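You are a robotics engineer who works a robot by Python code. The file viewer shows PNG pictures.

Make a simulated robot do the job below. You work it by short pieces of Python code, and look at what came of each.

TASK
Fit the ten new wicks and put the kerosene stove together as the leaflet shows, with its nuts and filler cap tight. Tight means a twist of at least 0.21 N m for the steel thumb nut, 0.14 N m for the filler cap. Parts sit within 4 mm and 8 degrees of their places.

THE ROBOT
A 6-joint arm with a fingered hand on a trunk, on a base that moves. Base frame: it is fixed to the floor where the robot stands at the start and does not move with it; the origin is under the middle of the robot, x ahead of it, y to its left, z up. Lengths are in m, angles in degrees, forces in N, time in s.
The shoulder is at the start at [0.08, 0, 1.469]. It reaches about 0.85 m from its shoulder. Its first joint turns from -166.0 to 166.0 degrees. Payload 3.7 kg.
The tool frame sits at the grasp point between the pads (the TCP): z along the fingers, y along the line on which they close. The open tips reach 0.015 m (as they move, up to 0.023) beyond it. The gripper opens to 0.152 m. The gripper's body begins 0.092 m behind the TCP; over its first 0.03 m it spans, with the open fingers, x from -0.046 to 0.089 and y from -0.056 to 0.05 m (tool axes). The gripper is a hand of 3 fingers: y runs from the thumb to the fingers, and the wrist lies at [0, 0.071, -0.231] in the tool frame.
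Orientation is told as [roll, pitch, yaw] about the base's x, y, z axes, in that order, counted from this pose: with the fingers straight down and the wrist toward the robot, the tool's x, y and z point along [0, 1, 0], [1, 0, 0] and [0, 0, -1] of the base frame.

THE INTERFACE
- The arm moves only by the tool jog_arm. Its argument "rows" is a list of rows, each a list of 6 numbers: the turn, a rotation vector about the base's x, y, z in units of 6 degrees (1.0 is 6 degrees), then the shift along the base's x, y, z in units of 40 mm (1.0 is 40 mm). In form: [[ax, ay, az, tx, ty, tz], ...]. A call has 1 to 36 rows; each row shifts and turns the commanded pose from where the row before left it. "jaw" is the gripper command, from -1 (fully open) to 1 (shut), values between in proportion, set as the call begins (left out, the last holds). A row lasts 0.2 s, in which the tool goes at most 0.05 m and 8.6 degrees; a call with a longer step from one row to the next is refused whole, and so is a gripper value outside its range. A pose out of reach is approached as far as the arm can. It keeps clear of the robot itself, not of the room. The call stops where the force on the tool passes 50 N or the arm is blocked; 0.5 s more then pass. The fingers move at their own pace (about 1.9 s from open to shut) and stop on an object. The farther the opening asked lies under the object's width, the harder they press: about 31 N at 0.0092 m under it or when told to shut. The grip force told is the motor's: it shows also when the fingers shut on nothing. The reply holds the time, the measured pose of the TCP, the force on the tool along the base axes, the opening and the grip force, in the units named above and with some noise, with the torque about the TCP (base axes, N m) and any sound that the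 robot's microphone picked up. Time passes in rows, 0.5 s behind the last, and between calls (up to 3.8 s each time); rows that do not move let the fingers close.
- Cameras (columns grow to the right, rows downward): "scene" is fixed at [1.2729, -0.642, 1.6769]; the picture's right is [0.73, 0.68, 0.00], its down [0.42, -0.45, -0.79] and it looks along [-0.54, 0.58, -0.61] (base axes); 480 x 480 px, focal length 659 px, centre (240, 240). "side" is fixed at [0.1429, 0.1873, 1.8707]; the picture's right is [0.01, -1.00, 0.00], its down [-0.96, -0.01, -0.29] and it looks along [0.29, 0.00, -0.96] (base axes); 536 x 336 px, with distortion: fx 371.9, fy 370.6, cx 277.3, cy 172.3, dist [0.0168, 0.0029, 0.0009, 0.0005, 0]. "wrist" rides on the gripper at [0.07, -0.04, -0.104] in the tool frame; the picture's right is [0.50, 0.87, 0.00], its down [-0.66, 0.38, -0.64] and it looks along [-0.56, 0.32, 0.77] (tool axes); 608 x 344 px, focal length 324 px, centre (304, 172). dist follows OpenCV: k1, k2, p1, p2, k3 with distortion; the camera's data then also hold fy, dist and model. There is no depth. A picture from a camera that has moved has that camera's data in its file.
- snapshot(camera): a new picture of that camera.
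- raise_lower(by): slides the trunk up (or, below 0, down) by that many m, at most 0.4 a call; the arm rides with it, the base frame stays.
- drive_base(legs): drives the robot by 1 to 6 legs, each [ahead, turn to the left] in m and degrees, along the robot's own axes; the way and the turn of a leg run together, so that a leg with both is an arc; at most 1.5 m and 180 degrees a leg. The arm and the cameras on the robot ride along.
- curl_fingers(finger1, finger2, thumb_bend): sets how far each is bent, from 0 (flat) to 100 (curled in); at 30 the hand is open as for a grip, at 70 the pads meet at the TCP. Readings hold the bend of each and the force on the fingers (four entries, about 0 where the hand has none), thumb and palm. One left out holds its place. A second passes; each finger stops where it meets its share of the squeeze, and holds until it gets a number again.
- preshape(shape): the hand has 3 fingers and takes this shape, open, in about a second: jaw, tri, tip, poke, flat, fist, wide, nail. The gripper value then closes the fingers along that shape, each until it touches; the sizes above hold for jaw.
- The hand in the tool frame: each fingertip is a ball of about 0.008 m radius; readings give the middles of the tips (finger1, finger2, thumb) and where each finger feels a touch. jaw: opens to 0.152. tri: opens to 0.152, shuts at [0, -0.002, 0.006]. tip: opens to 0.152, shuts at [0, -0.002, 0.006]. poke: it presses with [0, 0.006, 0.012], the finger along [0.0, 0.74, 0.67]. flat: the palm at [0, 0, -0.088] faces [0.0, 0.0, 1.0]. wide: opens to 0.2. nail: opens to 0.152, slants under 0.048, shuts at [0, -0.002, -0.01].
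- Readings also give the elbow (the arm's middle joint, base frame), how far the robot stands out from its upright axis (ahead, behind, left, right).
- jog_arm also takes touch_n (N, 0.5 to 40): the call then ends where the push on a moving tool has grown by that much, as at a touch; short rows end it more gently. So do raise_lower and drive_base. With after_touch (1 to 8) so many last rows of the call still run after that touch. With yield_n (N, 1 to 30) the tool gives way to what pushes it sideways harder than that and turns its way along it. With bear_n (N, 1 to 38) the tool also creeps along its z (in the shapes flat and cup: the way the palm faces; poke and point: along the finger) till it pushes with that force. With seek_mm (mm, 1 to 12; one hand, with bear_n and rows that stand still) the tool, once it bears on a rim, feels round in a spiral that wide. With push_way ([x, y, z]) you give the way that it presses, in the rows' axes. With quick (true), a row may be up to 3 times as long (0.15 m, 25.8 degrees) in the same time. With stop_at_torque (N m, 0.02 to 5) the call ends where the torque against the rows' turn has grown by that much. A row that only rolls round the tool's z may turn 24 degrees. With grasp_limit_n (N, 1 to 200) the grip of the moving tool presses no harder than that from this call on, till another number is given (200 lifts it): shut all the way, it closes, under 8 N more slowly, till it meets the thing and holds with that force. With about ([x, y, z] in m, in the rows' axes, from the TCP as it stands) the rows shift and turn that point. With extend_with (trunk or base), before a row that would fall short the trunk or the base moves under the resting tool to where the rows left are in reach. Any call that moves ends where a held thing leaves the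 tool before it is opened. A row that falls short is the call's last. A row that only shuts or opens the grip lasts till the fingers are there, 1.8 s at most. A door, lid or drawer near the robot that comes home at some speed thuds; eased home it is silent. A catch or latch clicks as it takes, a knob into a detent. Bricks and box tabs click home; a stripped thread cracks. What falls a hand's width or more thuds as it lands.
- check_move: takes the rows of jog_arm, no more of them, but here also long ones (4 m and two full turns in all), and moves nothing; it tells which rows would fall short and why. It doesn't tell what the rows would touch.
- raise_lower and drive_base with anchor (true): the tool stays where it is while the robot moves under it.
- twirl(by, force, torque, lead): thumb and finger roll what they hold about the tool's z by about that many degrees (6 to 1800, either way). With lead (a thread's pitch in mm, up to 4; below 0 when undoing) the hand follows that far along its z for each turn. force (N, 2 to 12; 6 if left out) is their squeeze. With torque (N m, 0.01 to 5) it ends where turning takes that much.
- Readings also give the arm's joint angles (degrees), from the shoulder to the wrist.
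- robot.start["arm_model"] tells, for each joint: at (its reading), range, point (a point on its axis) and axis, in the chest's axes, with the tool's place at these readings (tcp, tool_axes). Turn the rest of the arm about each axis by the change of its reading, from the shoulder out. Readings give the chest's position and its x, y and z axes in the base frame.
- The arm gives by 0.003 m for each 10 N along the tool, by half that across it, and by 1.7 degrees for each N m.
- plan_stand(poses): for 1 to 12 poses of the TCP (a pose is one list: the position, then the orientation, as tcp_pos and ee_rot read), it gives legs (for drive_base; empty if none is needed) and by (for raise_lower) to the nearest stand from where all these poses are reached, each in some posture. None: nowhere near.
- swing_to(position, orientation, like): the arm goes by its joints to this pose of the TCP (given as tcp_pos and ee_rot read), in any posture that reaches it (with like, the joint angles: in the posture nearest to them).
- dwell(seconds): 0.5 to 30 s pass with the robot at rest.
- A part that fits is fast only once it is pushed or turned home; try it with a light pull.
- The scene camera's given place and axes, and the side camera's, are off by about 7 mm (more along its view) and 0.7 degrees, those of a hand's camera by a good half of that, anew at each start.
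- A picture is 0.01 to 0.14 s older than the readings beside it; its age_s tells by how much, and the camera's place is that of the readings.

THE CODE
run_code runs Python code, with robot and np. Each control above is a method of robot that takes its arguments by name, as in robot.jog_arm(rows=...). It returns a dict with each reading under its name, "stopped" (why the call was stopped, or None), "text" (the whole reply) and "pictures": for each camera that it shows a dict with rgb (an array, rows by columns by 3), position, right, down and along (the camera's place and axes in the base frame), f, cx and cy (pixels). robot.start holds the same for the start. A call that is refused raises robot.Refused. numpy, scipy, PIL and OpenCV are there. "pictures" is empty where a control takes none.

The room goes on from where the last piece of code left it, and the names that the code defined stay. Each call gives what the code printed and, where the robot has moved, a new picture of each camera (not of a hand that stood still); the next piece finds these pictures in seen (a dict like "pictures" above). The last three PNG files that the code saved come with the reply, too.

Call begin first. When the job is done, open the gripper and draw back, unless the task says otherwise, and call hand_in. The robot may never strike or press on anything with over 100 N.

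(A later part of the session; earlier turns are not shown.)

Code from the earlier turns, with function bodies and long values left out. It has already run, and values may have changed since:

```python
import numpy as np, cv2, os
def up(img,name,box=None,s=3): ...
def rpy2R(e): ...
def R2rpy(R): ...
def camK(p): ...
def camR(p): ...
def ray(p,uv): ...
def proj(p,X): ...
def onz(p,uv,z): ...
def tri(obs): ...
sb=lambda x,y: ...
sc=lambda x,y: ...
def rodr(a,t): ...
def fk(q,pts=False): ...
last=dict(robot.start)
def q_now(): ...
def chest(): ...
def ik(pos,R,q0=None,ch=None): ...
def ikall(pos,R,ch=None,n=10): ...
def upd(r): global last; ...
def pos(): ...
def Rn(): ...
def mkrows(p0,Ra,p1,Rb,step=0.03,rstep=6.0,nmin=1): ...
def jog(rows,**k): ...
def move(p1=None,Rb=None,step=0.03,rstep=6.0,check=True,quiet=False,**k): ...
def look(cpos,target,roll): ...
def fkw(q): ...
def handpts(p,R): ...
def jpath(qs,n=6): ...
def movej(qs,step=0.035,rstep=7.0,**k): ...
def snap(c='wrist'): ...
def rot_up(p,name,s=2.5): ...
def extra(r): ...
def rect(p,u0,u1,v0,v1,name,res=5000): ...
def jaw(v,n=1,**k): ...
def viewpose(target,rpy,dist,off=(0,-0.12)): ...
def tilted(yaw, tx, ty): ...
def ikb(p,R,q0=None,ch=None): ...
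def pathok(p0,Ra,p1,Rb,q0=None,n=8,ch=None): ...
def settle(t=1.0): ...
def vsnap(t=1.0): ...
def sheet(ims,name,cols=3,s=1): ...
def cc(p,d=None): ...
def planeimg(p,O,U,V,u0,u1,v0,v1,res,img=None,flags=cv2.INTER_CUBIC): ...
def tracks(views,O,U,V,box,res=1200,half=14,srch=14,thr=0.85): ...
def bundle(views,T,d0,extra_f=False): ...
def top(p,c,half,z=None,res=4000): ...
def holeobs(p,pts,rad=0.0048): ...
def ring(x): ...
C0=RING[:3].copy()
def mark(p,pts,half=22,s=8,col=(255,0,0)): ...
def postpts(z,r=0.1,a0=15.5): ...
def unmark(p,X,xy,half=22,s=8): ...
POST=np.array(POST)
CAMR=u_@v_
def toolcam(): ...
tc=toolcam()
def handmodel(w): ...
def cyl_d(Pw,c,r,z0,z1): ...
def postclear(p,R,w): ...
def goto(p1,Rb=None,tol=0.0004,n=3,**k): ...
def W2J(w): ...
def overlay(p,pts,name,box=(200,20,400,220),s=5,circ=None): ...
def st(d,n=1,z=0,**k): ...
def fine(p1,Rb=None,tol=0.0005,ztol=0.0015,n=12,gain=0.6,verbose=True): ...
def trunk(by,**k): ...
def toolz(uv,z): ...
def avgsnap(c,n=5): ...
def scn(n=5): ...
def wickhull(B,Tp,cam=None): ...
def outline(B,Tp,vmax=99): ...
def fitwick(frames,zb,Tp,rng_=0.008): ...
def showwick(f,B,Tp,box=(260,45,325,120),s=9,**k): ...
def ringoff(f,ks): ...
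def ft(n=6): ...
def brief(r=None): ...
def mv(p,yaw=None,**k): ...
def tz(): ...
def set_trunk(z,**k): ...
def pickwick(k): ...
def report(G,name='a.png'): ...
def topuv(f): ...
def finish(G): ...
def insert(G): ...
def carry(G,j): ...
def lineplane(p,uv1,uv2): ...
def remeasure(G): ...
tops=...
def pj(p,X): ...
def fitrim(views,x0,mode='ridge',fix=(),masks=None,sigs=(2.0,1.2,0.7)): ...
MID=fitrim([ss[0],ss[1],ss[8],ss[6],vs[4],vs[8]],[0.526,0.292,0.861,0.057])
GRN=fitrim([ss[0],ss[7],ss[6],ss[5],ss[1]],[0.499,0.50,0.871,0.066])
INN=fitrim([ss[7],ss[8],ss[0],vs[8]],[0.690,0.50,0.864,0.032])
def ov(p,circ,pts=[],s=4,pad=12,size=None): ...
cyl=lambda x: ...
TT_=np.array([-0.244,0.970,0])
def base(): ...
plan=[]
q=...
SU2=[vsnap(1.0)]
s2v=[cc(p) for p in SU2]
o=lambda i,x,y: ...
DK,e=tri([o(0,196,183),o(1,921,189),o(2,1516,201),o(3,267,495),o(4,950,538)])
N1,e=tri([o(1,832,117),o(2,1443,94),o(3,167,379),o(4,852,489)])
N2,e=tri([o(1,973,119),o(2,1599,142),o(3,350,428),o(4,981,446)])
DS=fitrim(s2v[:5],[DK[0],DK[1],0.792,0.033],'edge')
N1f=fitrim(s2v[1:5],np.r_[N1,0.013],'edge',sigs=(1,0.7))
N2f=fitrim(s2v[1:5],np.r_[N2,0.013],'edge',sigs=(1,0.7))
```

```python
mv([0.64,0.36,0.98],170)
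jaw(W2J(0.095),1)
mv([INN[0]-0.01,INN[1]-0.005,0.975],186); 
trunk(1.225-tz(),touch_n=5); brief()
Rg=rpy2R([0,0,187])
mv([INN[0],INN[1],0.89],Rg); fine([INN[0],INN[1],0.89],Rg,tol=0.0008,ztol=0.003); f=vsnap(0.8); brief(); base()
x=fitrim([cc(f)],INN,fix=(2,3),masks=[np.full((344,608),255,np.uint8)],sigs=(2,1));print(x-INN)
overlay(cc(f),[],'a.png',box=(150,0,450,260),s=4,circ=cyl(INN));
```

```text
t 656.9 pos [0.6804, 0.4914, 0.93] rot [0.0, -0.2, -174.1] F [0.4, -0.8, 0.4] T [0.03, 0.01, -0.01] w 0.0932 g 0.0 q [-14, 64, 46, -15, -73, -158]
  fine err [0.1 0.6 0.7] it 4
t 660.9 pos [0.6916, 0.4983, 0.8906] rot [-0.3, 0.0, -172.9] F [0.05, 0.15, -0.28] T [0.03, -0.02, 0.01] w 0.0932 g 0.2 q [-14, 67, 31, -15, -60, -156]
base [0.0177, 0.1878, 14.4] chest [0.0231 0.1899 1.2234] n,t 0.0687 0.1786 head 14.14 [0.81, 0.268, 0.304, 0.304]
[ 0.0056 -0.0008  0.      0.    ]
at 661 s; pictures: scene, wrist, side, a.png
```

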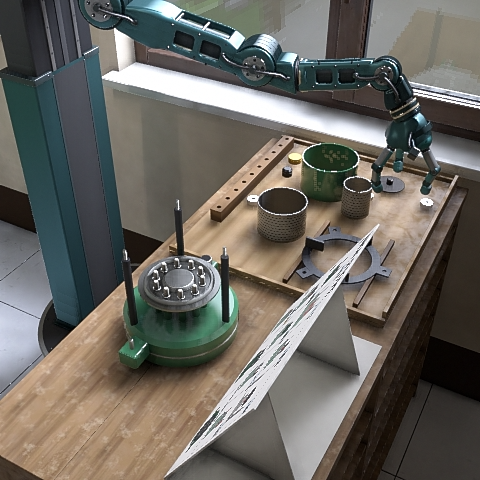

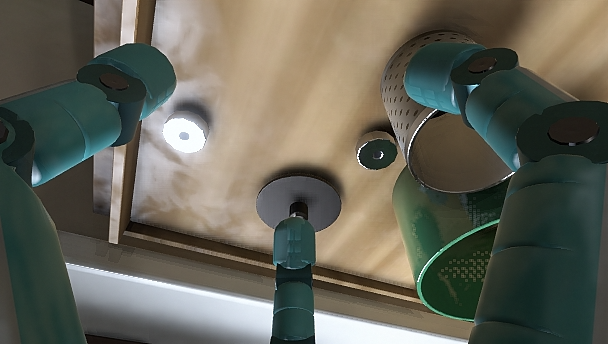

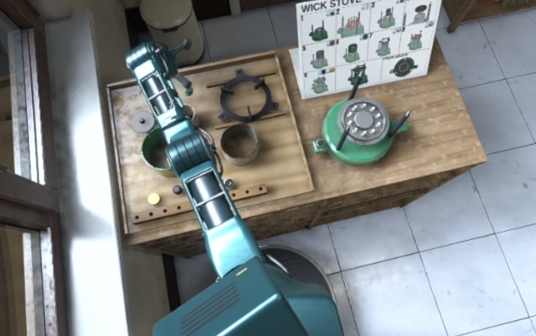

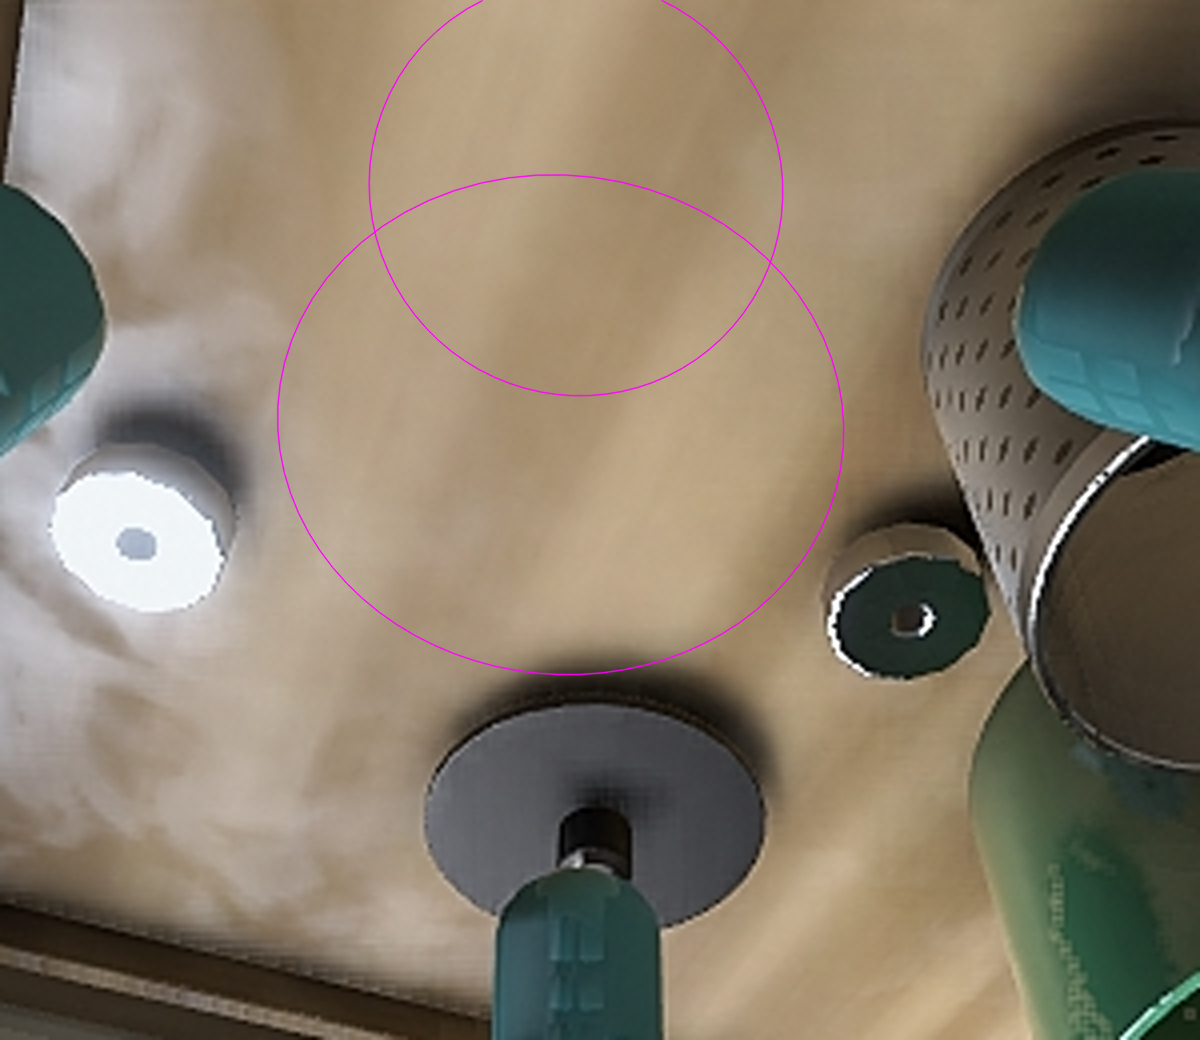

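```python
print(last['text'])
s3=scn(); g0=onz(s3,(356.5,183.5),0.8606); print(g0, onz(cc(f),(465,150),0.8606))
trunk(0.07); brief()
SU3=[]
jaw(-1,1)
for tg,yaw,tx,ty,d in [((0.60,0.47,0.83),170,10,15,0.27),((0.60,0.48,0.83),185,22,0,0.26),((0.60,0.47,0.83),150,20,15,0.27)]:
    p,R=viewpose(tg,tilted(yaw,tx,ty),d); h=handpts(p,R); print(p,h[:,2].min())
    mv(p,R); SU3.append(vsnap(1.0))
s3v=[cc(p) for p in SU3]
INN2=fitrim(s3v,[g0[0],g0[1],INN[2],INN[3]],fix=(2,3),sigs=(4,2,1,0.7)); print(INN2,fitrim(s3v,INN2))
print('green',fitrim(s3v,GRN,fix=(2,3))-GRN)
sheet([overlay(p,[DK,N1,N2],None,box=(80,0,520,344),s=2,circ=cyl(INN2)+cyl(GRN)[:1]+cyl(MID)[:1]) for p in s3v]+[cv2.resize(overlay(s3,[DK,N1,N2],None,box=(240,110,460,282),s=4,circ=cyl(INN2)[:1]),(880,688))],'a.png',2)
```

```text
time: 660.9
tcp_pos: [0.6916, 0.4983, 0.8906]
ee_rot: [-0.3, 0.0, -172.9]
contact_force: [0.2, 1.3, 0.0]
mean force: [0.05, 0.15, -0.28]
torque: [0.03, -0.02, 0.01]
gripper_width: 0.0932
grasp_force: 0.2
shape: jaw
bend: [45.0, 45.0, 45.0]
finger forces: [0.0, 0.0, 0.0, 0.1, 0.0, 0.0]
fingertips: [[0.0476, 0.0276, 0.0056], [-0.0478, 0.0287, 0.005], [0.0005, -0.0558, 0.0069]]
joint angles: [-14.0, 66.8, 0.0, 30.8, -15.2, -60.3, -155.7]
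elbow: [0.3885, 0.3637, 1.1226]
trunk travel left (down, up): [-0.584, 0.256]
robot x, y, heading: [0.0177, 0.1878, 14.4]
stands out: [0.81, 0.268, 0.304, 0.304]
chest position: [0.0231, 0.1899, 1.2234]
chest axes: [[0.9697, 0.2443, -0.0001], [-0.2443, 0.9697, 0.0], [0.0001, 0.0001, 1.0]]
[0.6078 0.4603 0.8606] [0.6111 0.4623 0.8606]
t 662.2 pos [0.6914, 0.4989, 0.9598] rot [-0.3, 0.0, -172.9] F [-0.3, -0.8, 0.3] T [-0.01, -0.03, -0.02] w 0.0932 g 0.1 q [-14, 67, 30, -15, -60, -156]
[0.5862 0.4164 0.9578] 0.9377668599991418
[0.6086 0.4682 0.9584] 0.9216430652427479
[0.5687 0.4473 0.9638] 0.9298275285249405
[0.6104 0.4581 0.8606 0.0317] [0.6107 0.4588 0.8587 0.0321]
green [ 0.0005 -0.0003  0.      0.    ]
at 671 s; pictures: scene, wrist, side, a.png
```

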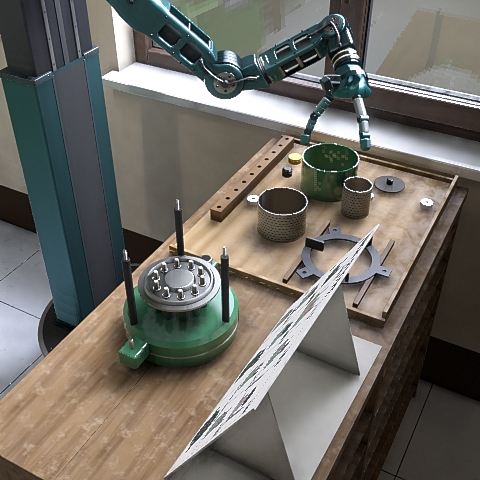

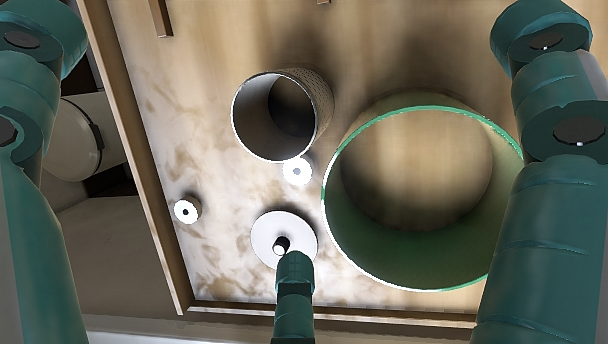

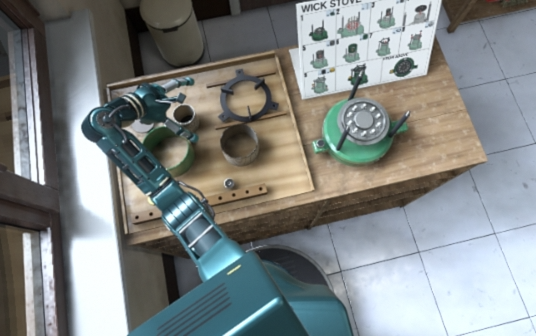

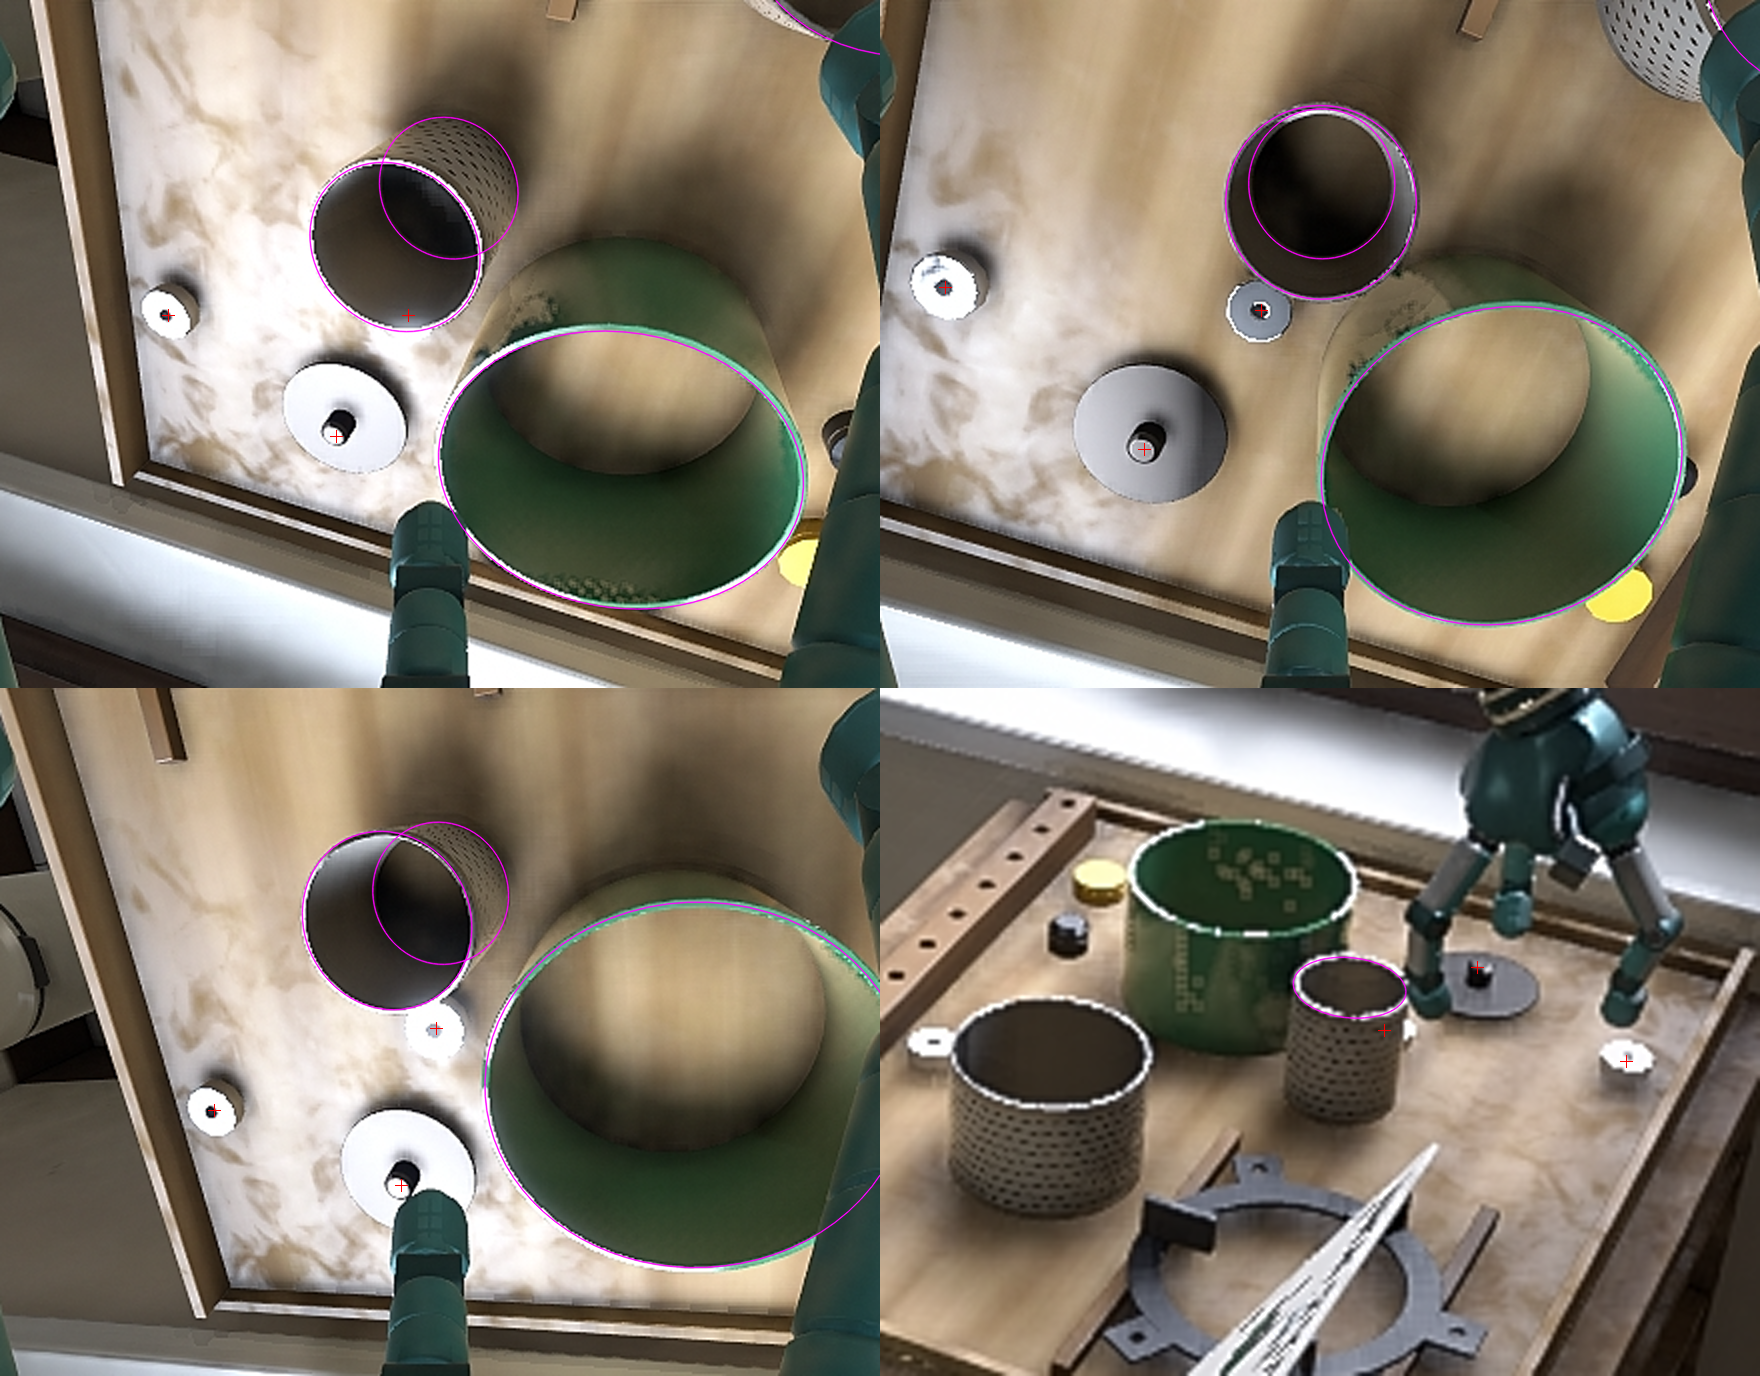

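```python
INN=np.r_[INN2[:2],0.8602,0.0318]
Rg=rpy2R([0,0,160]); jaw(W2J(0.092),1)
mv([INN[0],INN[1],0.93],Rg); trunk(-0.035); fine([INN[0],INN[1],0.895],Rg,tol=0.0008,ztol=0.003); f=vsnap(0.8); brief()
FULL=np.full((344,608),255,np.uint8)
x=fitrim([cc(f)],INN,fix=(2,3),masks=[FULL],sigs=(2,1));print(x-INN)
overlay(cc(f),[],'a.png',box=(150,0,450,260),s=3,circ=cyl(INN));
```

```text
fine err [ 0.6  0.  -1.3] it 1
t 676.5 pos [0.6111, 0.4584, 0.8939] rot [-0.1, -0.3, 159.9] F [0.04, 0.22, -0.14] T [0.02, -0.01, -0.01] w 0.0932 g 0.1 q [-17, 46, 69, -30, -88, -135]
[-0.0013  0.0019  0.      0.    ]
at 677 s; pictures: scene, wrist, side, a.png
```

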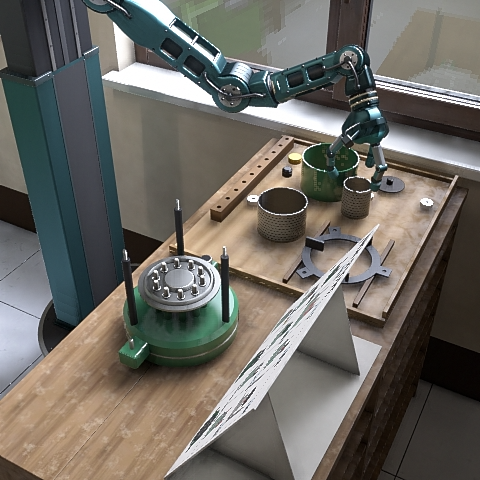

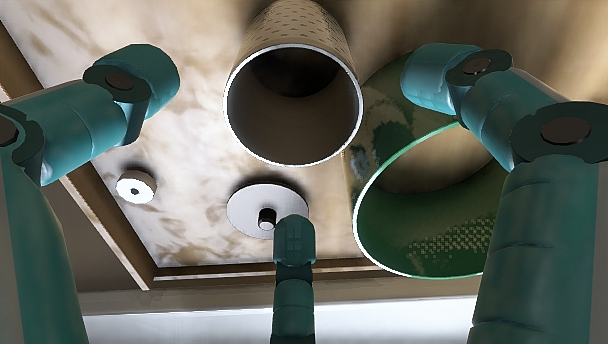

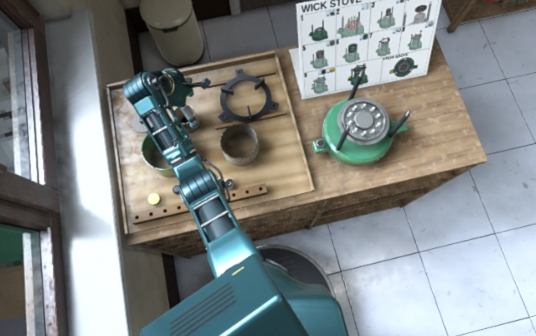

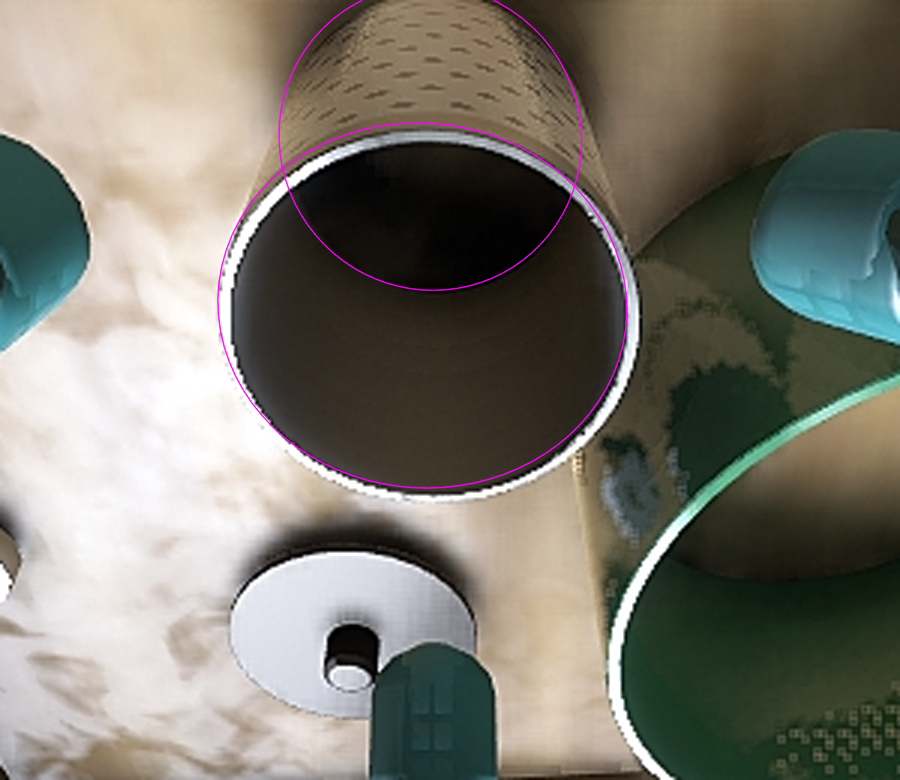

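```python
fine([INN[0]-0.001,INN[1]+0.0012,pos()[2]],tol=0.0007,ztol=0.003)
r=trunk(0.853-pos()[2],touch_n=4); brief(); f2=vsnap(0.5)
print(fitrim([cc(f2)],INN,fix=(2,3),masks=[FULL],sigs=(2,1))-INN,fitrim([cc(f2),cc(f)],INN,masks=[FULL,FULL],sigs=(2,1))-INN)
assert not r['stopped']
jaw(W2J(0.072),1); jaw(1,3,grasp_limit_n=12); brief(); print(last['fingertips'],last['finger forces'],last.get('touch')); f3=vsnap(0.5); zg=pos()[2]
trunk(0.03); f4=vsnap(0.8); brief()
def intool(f):
    p=dict(tc); p['rgb']=f['rgb']; return p
ims=[]
for ff in (f3,f4):
    x=fitrim([intool(ff)],[0,0,zg-INN[2],INN[3]],fix=(3,),masks=[FULL],sigs=(2,1));print(x)
    ims.append(overlay(intool(ff),[],None,box=(150,0,450,280),s=3,circ=[(x[:3],x[3]),(x[:3]+[0,0,0.076],x[3]+0.0008)]))
sheet(ims,'a.png',2)
```

```text
fine err [0.2 0.6 1. ] it 8
t 683.8 pos [0.6087, 0.4593, 0.8527] rot [-0.1, -0.3, 159.9] F [-0.1, 0.4, -0.3] T [0.03, -0.02, 0.01] w 0.0932 g 0.0 q [-18, 46, 69, -30, -88, -134]
[-0.0014  0.0028  0.      0.    ] [-0.0012  0.0002  0.0033 -0.0006]
t 687.0 pos [0.6087, 0.4593, 0.8524] rot [-0.1, -0.3, 159.9] F [-0.02, 0.02, 0.22] T [0.04, 0.01, 0.0] w 0.0608 g 12.1 q [-18, 46, 69, -30, -88, -134]
[[0.033, 0.0194, 0.006], [-0.033, 0.0193, 0.0062], [0.0002, -0.0365, 0.0056]] [9.8, 10.3, 0.0, 0.0, 10.7, 0.0] [[0.0277, 0.0164, 0.0053], [-0.0293, 0.0159, 0.0064], [0.0003, -0.0324, 0.0063]]
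t 689.4 pos [0.6087, 0.4589, 0.8828] rot [-0.1, -0.3, 159.9] F [-0.15, 0.41, -0.45] T [0.01, 0.02, -0.01] w 0.0608 g 12.6 q [-18, 46, 69, -30, -88, -135]
[ 0.0001  0.0023 -0.0099  0.0318]
[ 0.0002  0.0022 -0.01    0.0318]
at 689 s; pictures: scene, wrist, side, a.png
```

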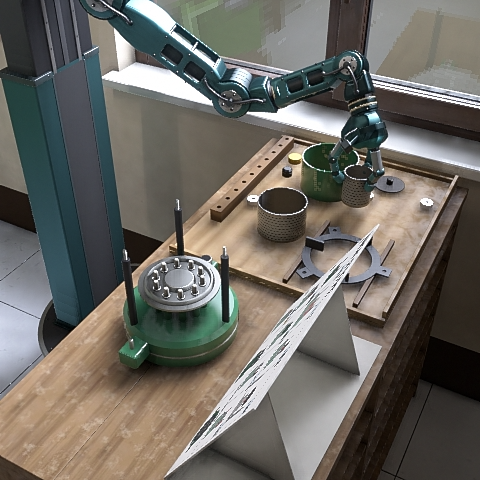

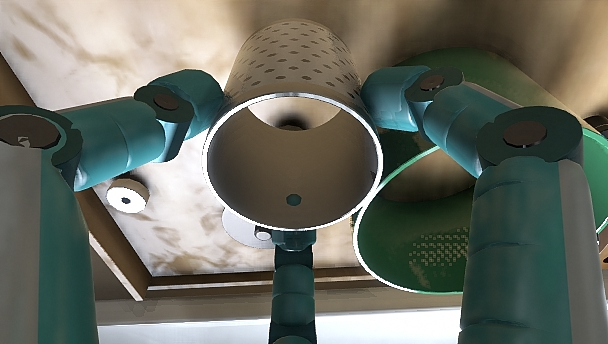

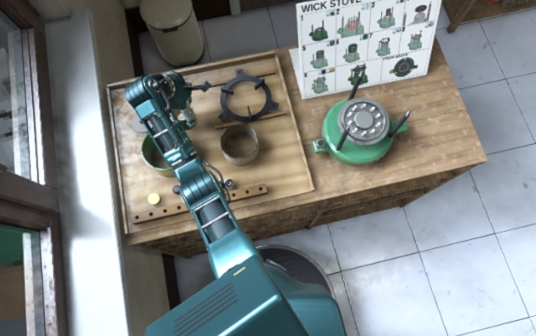

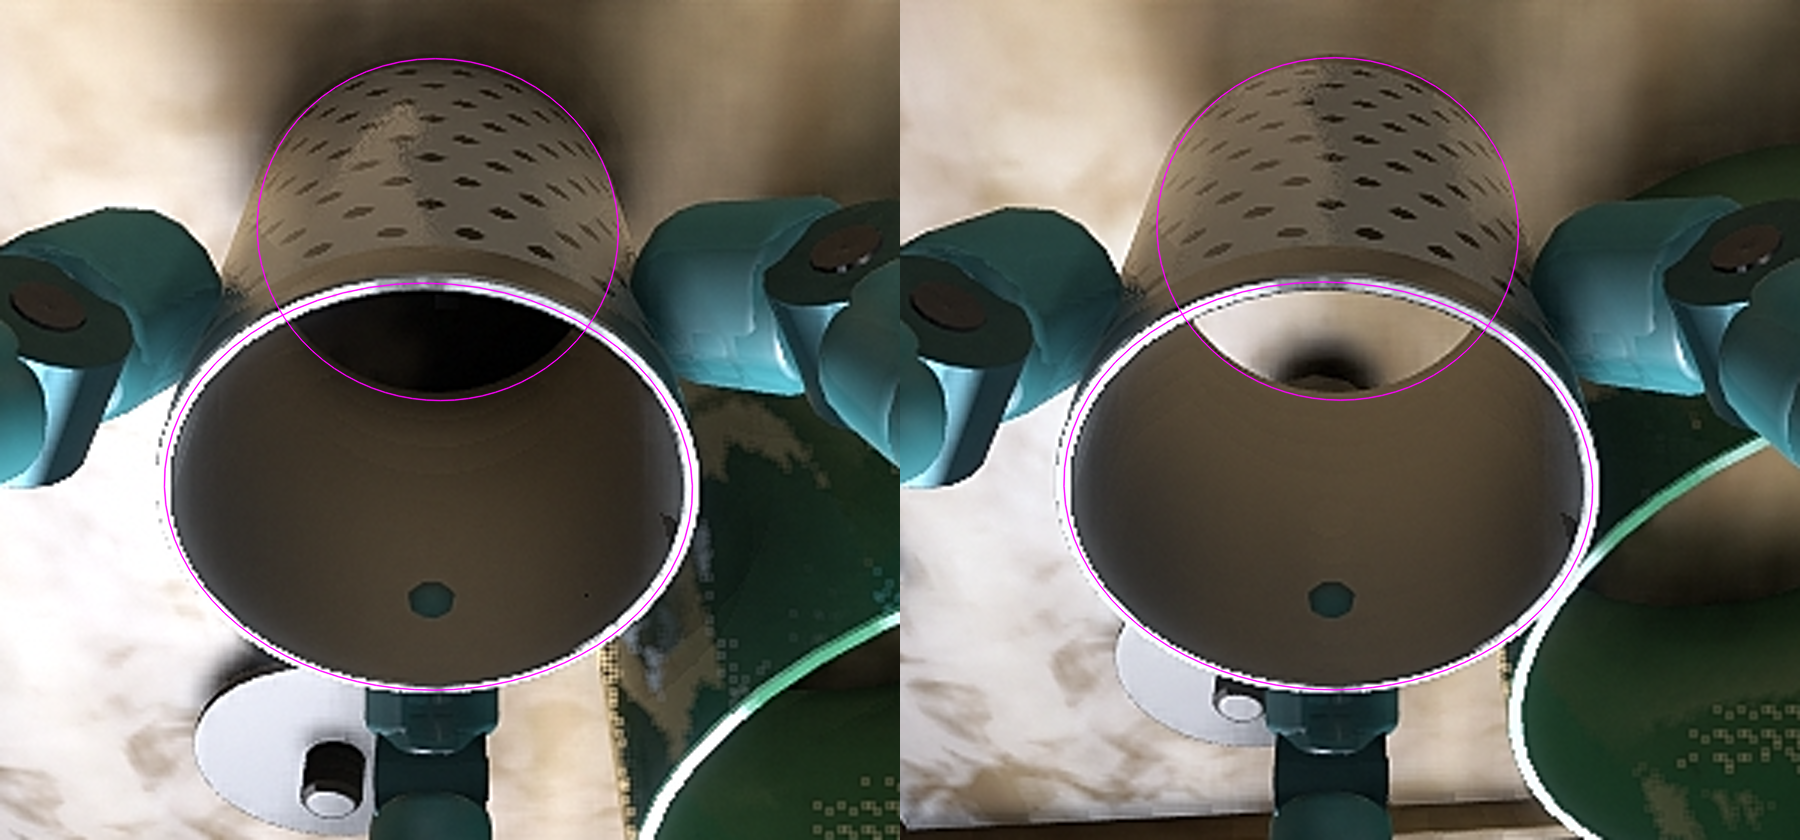

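```python
trunk(1.38-tz()); brief()
mv([0.58,0.30,1.11],155); mv([0.58,0.10,1.11],140); Rs=rpy2R([0,0,128]); mv([C0[0],C0[1],1.11],Rs)
f5=vsnap(0.8); brief()
mv([C0[0],C0[1],1.03],Rs,step=0.02); f6=vsnap(0.8); brief()
x=fitrim([intool(f6)],[0,0.002,-0.01,INN[3]],fix=(3,),masks=[FULL],sigs=(2,1));print(x)
plate=[([C0[0],C0[1],0.891],0.0745),([C0[0],C0[1],0.900],0.0265)]
sheet([overlay(cc(ff),list(POST)+list(tops),None,box=(100,0,500,300),s=2,circ=plate) for ff in (f5,f6)],'a.png',2)
```

```text
t 691.6 pos [0.6098, 0.4606, 1.0164] rot [0.0, -0.3, 159.9] F [-0.4, -0.8, -1.0] T [-0.01, -0.01, -0.01] w 0.0608 g 11.9 q [-18, 46, 69, -30, -88, -135]
t 698.4 pos [0.5827, -0.0643, 1.1091] rot [-0.2, 0.1, 127.8] F [0.04, 0.07, -0.43] T [0.02, 0.01, -0.03] w 0.0607 g 11.7 q [41, 49, 86, -16, -98, -162]
t 700.5 pos [0.5822, -0.0658, 1.0307] rot [-0.2, 0.1, 127.8] F [0.02, -0.07, -0.5] T [0.04, -0.02, 0.0] w 0.0607 g 11.3 q [41, 41, 82, -16, -86, -159]
[-0.      0.002  -0.0099  0.0318]
at 700 s; pictures: scene, wrist, side, a.png
```

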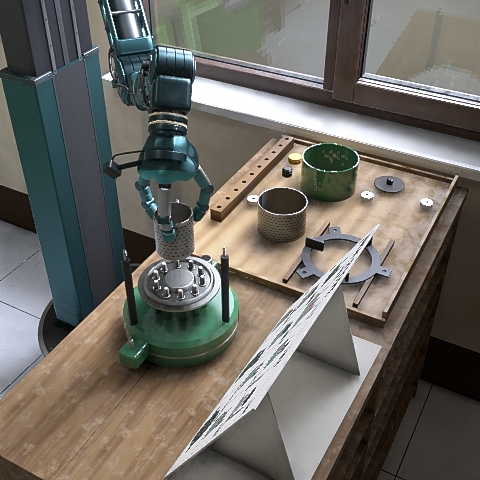

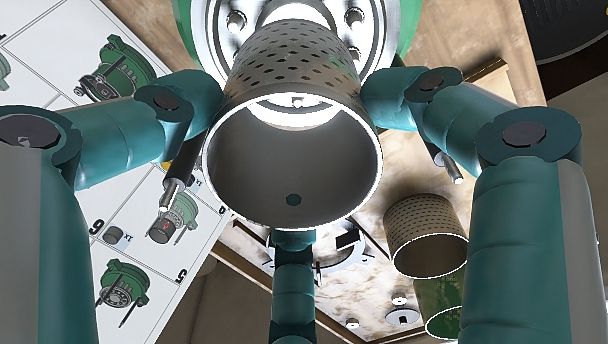

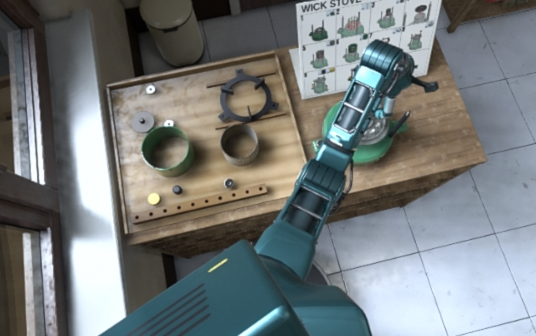

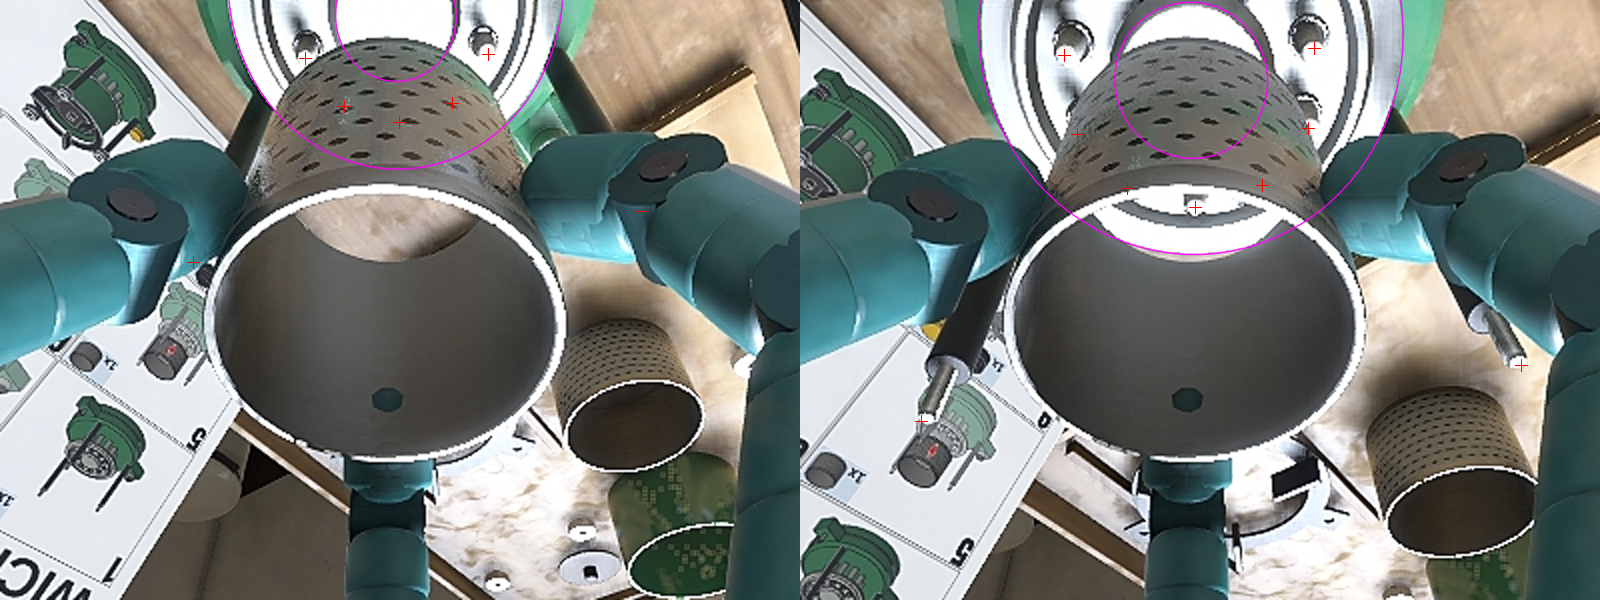

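```python
def lower_until(zmin,fz=2.5,step=0.002,verbose=True):
    settle(0.8); F0=np.array(last['mean force'])
    while pos()[2]>zmin:
        trunk(-step); settle(0.7); F=np.array(last['mean force'])-F0
        if verbose: print('   ',pos(),np.round(F,2),last['torque'],*[l for l in extra(last) if not l.startswith(('touch:','mean force'))])
        if F[2]>fz or np.hypot(*F[:2])>6: return True
    return False
OFFS=np.array([0,0.0018,0.068])
trunk(0.982-pos()[2]); fine(np.r_[(C0-Rn()@OFFS)[:2],pos()[2]],Rs,tol=0.0006,ztol=0.003); f7=vsnap(0.5)
trunk(0.969-pos()[2],touch_n=3); brief()
lower_until(0.953); f8=vsnap(0.5); s3=scn()
sheet([overlay(cc(ff),list(tops),None,box=(150,0,450,250),s=3,circ=plate+[([C0[0],C0[1],0.891],0.0326),([C0[0],C0[1],0.968],0.0318)]) for ff in (f7,f8)],'a.png',2)
```

```text
fine err [-0.2  0.1  0. ] it 0
t 703.8 pos [0.582, -0.0656, 0.9679] rot [-0.2, 0.1, 127.8] F [0.3, 0.4, -1.4] T [0.0, -0.02, 0.0] w 0.0605 g 12.4 q [41, 41, 82, -16, -86, -159]
    [ 0.5825 -0.0657  0.9673] [-0.01  0.5   0.24] [0.02, -0.01, 0.0]
    [ 0.5816 -0.0666  0.9656] [0.65 0.14 0.33] [-0.01, -0.02, 0.01]
    [ 0.5815 -0.068   0.963 ] [ 0.6  -0.16 -0.27] [0.0, 0.01, -0.01]
    [ 0.5816 -0.0659  0.9618] [ 0.53  0.29 -0.16] [0.01, 0.01, -0.05]
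    [ 0.5816 -0.0657  0.9593] [ 0.75  0.57 -0.02] [-0.01, -0.03, -0.03]
    [ 0.5828 -0.0662  0.9575] [ 0.81  0.67 -0.01] [-0.02, -0.03, -0.02]
    [ 0.5823 -0.0649  0.956 ] [0.63 0.35 0.68] [0.02, 0.0, 0.01]
    [ 0.5821 -0.0657  0.9551] [1.62 0.88 3.74] [0.0, 0.01, -0.05]
at 717 s; pictures: scene, wrist, side, a.png
```

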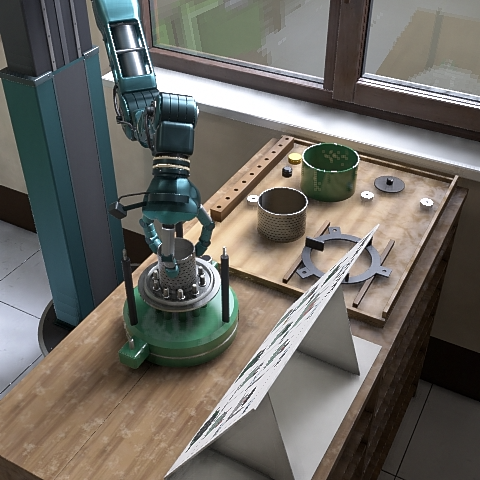

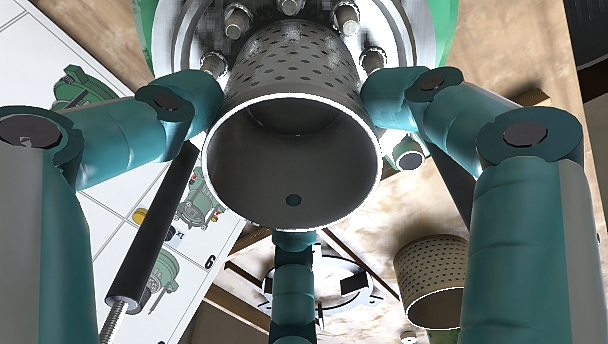

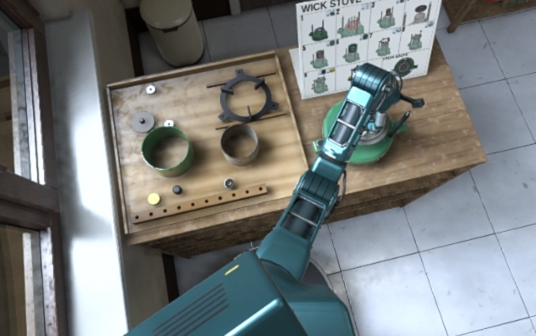

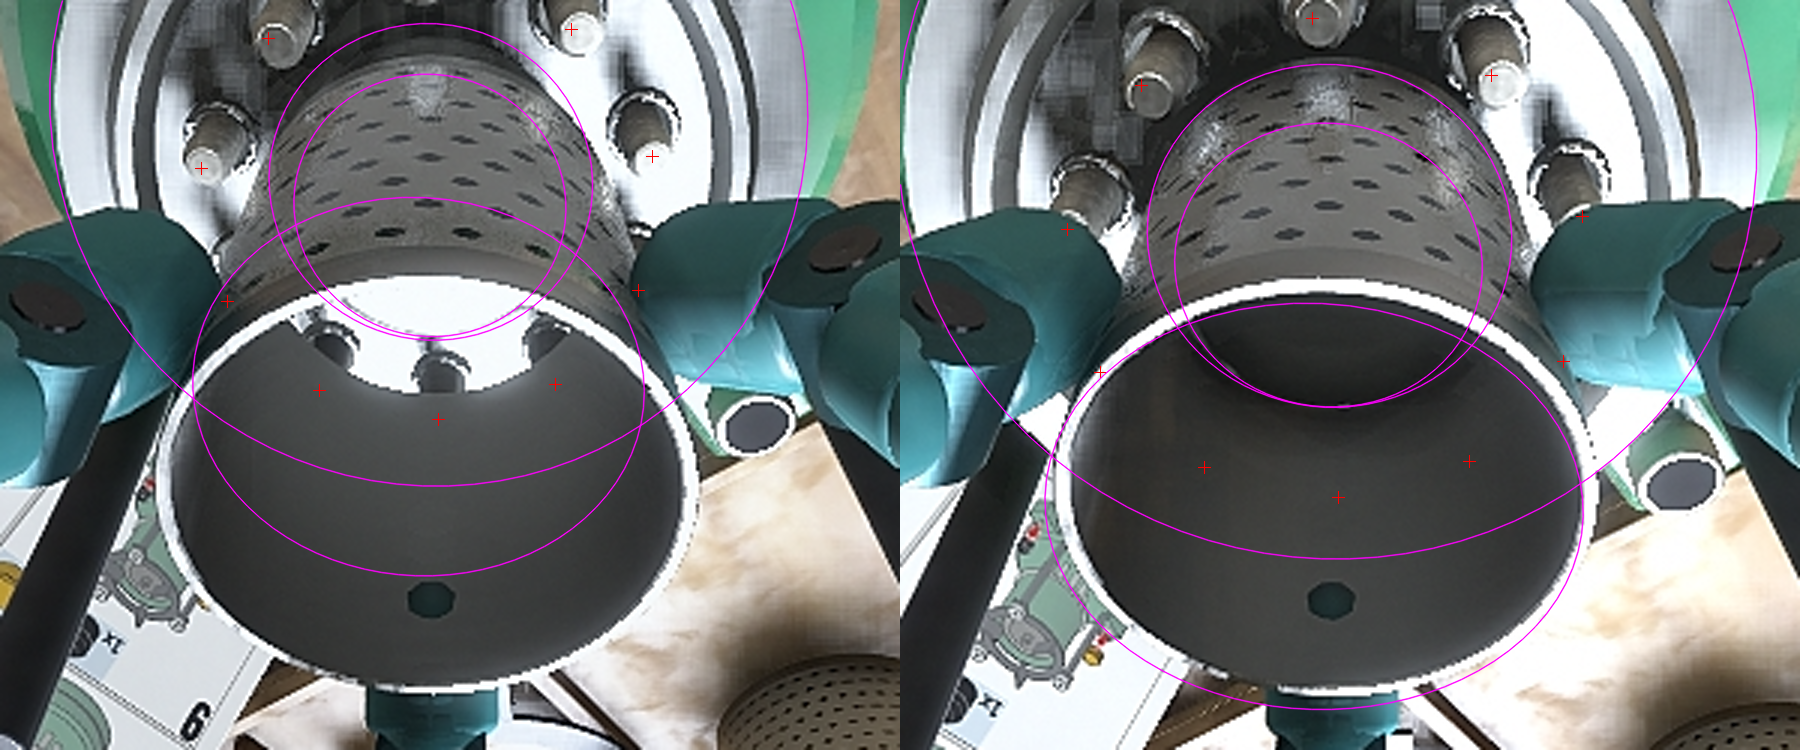

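```python
jaw(W2J(0.09),2); brief(); a=vsnap(0.5); trunk(0.05); b=vsnap(0.5)
mv([pos()[0],pos()[1],1.06]); mv([0.555,-0.11,1.06],122); c=vsnap(0.8); s3=scn()
INS=fitrim([cc(a),cc(b),cc(c),s3],[C0[0],C0[1],0.9655,0.0318],fix=(3,),masks=[FULL,FULL,FULL,np.full((480,480),255,np.uint8)],sigs=(1.5,0.8)); print(INS,INS[:2]-C0[:2])
cs=[([C0[0],C0[1],0.8895],0.0326),(INS[:3],0.0318)]
sheet([ov(cc(b),cs),ov(cc(c),cs),ov(s3,cs)],'a.png')
```

```text
t 718.8 pos [0.581, -0.0661, 0.9528] rot [-0.2, 0.2, 127.8] F [0.26, 0.1, 0.96] T [0.01, -0.01, 0.0] w 0.0886 g 0.0 q [41, 41, 82, -16, -86, -159]
[ 0.5808 -0.0656  0.9661  0.0318] [-0.0008 -0.0002]
at 724 s; pictures: scene, wrist, side, a.png
```

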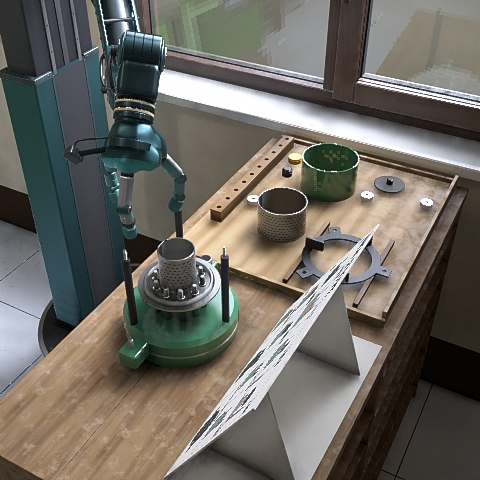

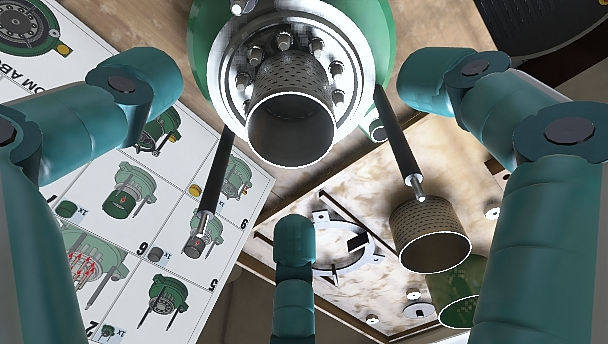

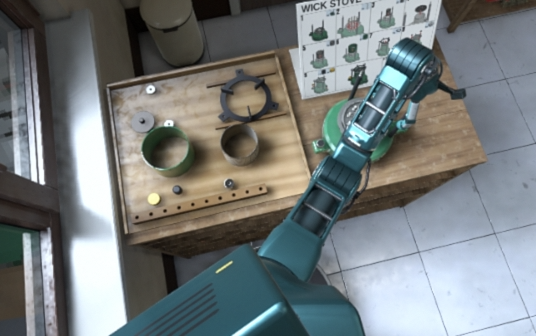

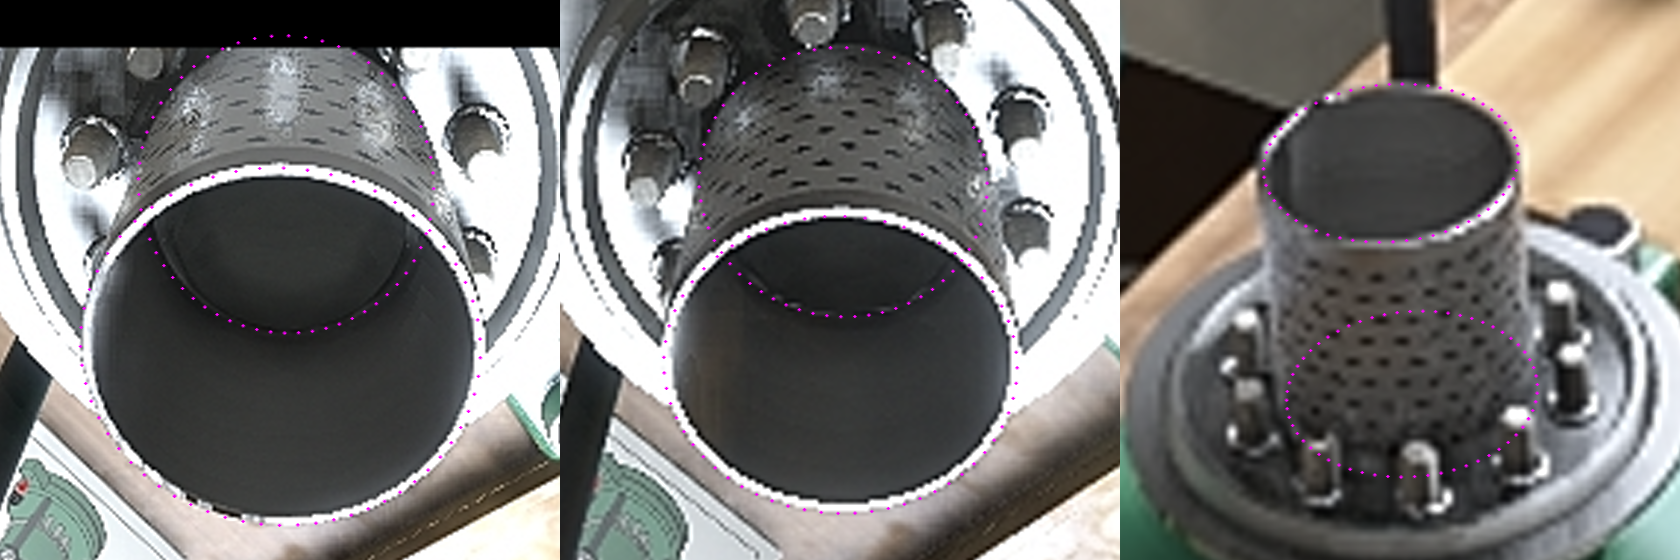

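```python
mv([0.56,0.10,1.07],140); upd(robot.preshape(shape='tip')); jaw(W2J(0.034),1)
mv([0.58,0.36,1.04],175); trunk(-0.07)
Rg=rpy2R([0,0,197])
mv([DS[0]-0.004,DS[1]-0.003,0.975],Rg); trunk(1.24-tz(),touch_n=5); brief()
mv([DS[0],DS[1],0.862],Rg); f0=vsnap(0.5); trunk(-0.025); fine([DS[0],DS[1],pos()[2]],Rg,tol=0.0008,ztol=0.003); f=vsnap(0.8); brief()
cs=[(DS[:3],DS[3]),(DK,0.0075)]
sheet([overlay(cc(ff),[],None,box=(190,0,400,210),s=4,circ=cs) for ff in (f0,f)],'a.png',2)
```

```text
t 740.0 pos [0.6058, 0.599, 0.9323] rot [0.2, 0.0, -162.9] F [0.3, -0.5, -0.3] T [-0.01, -0.02, 0.0] w 0.0341 g 0.0 q [-26, 61, 49, -16, -73, -157]
  fine err [ 0.4 -0.5  1.4] it 6
t 746.2 pos [0.6122, 0.6024, 0.8382] rot [0.2, 0.0, -162.9] F [-0.08, 0.27, -0.09] T [0.03, 0.0, 0.0] w 0.0341 g 0.0 q [-26, 62, 32, -18, -58, -152]
at 746 s; pictures: scene, wrist, side, a.png
```

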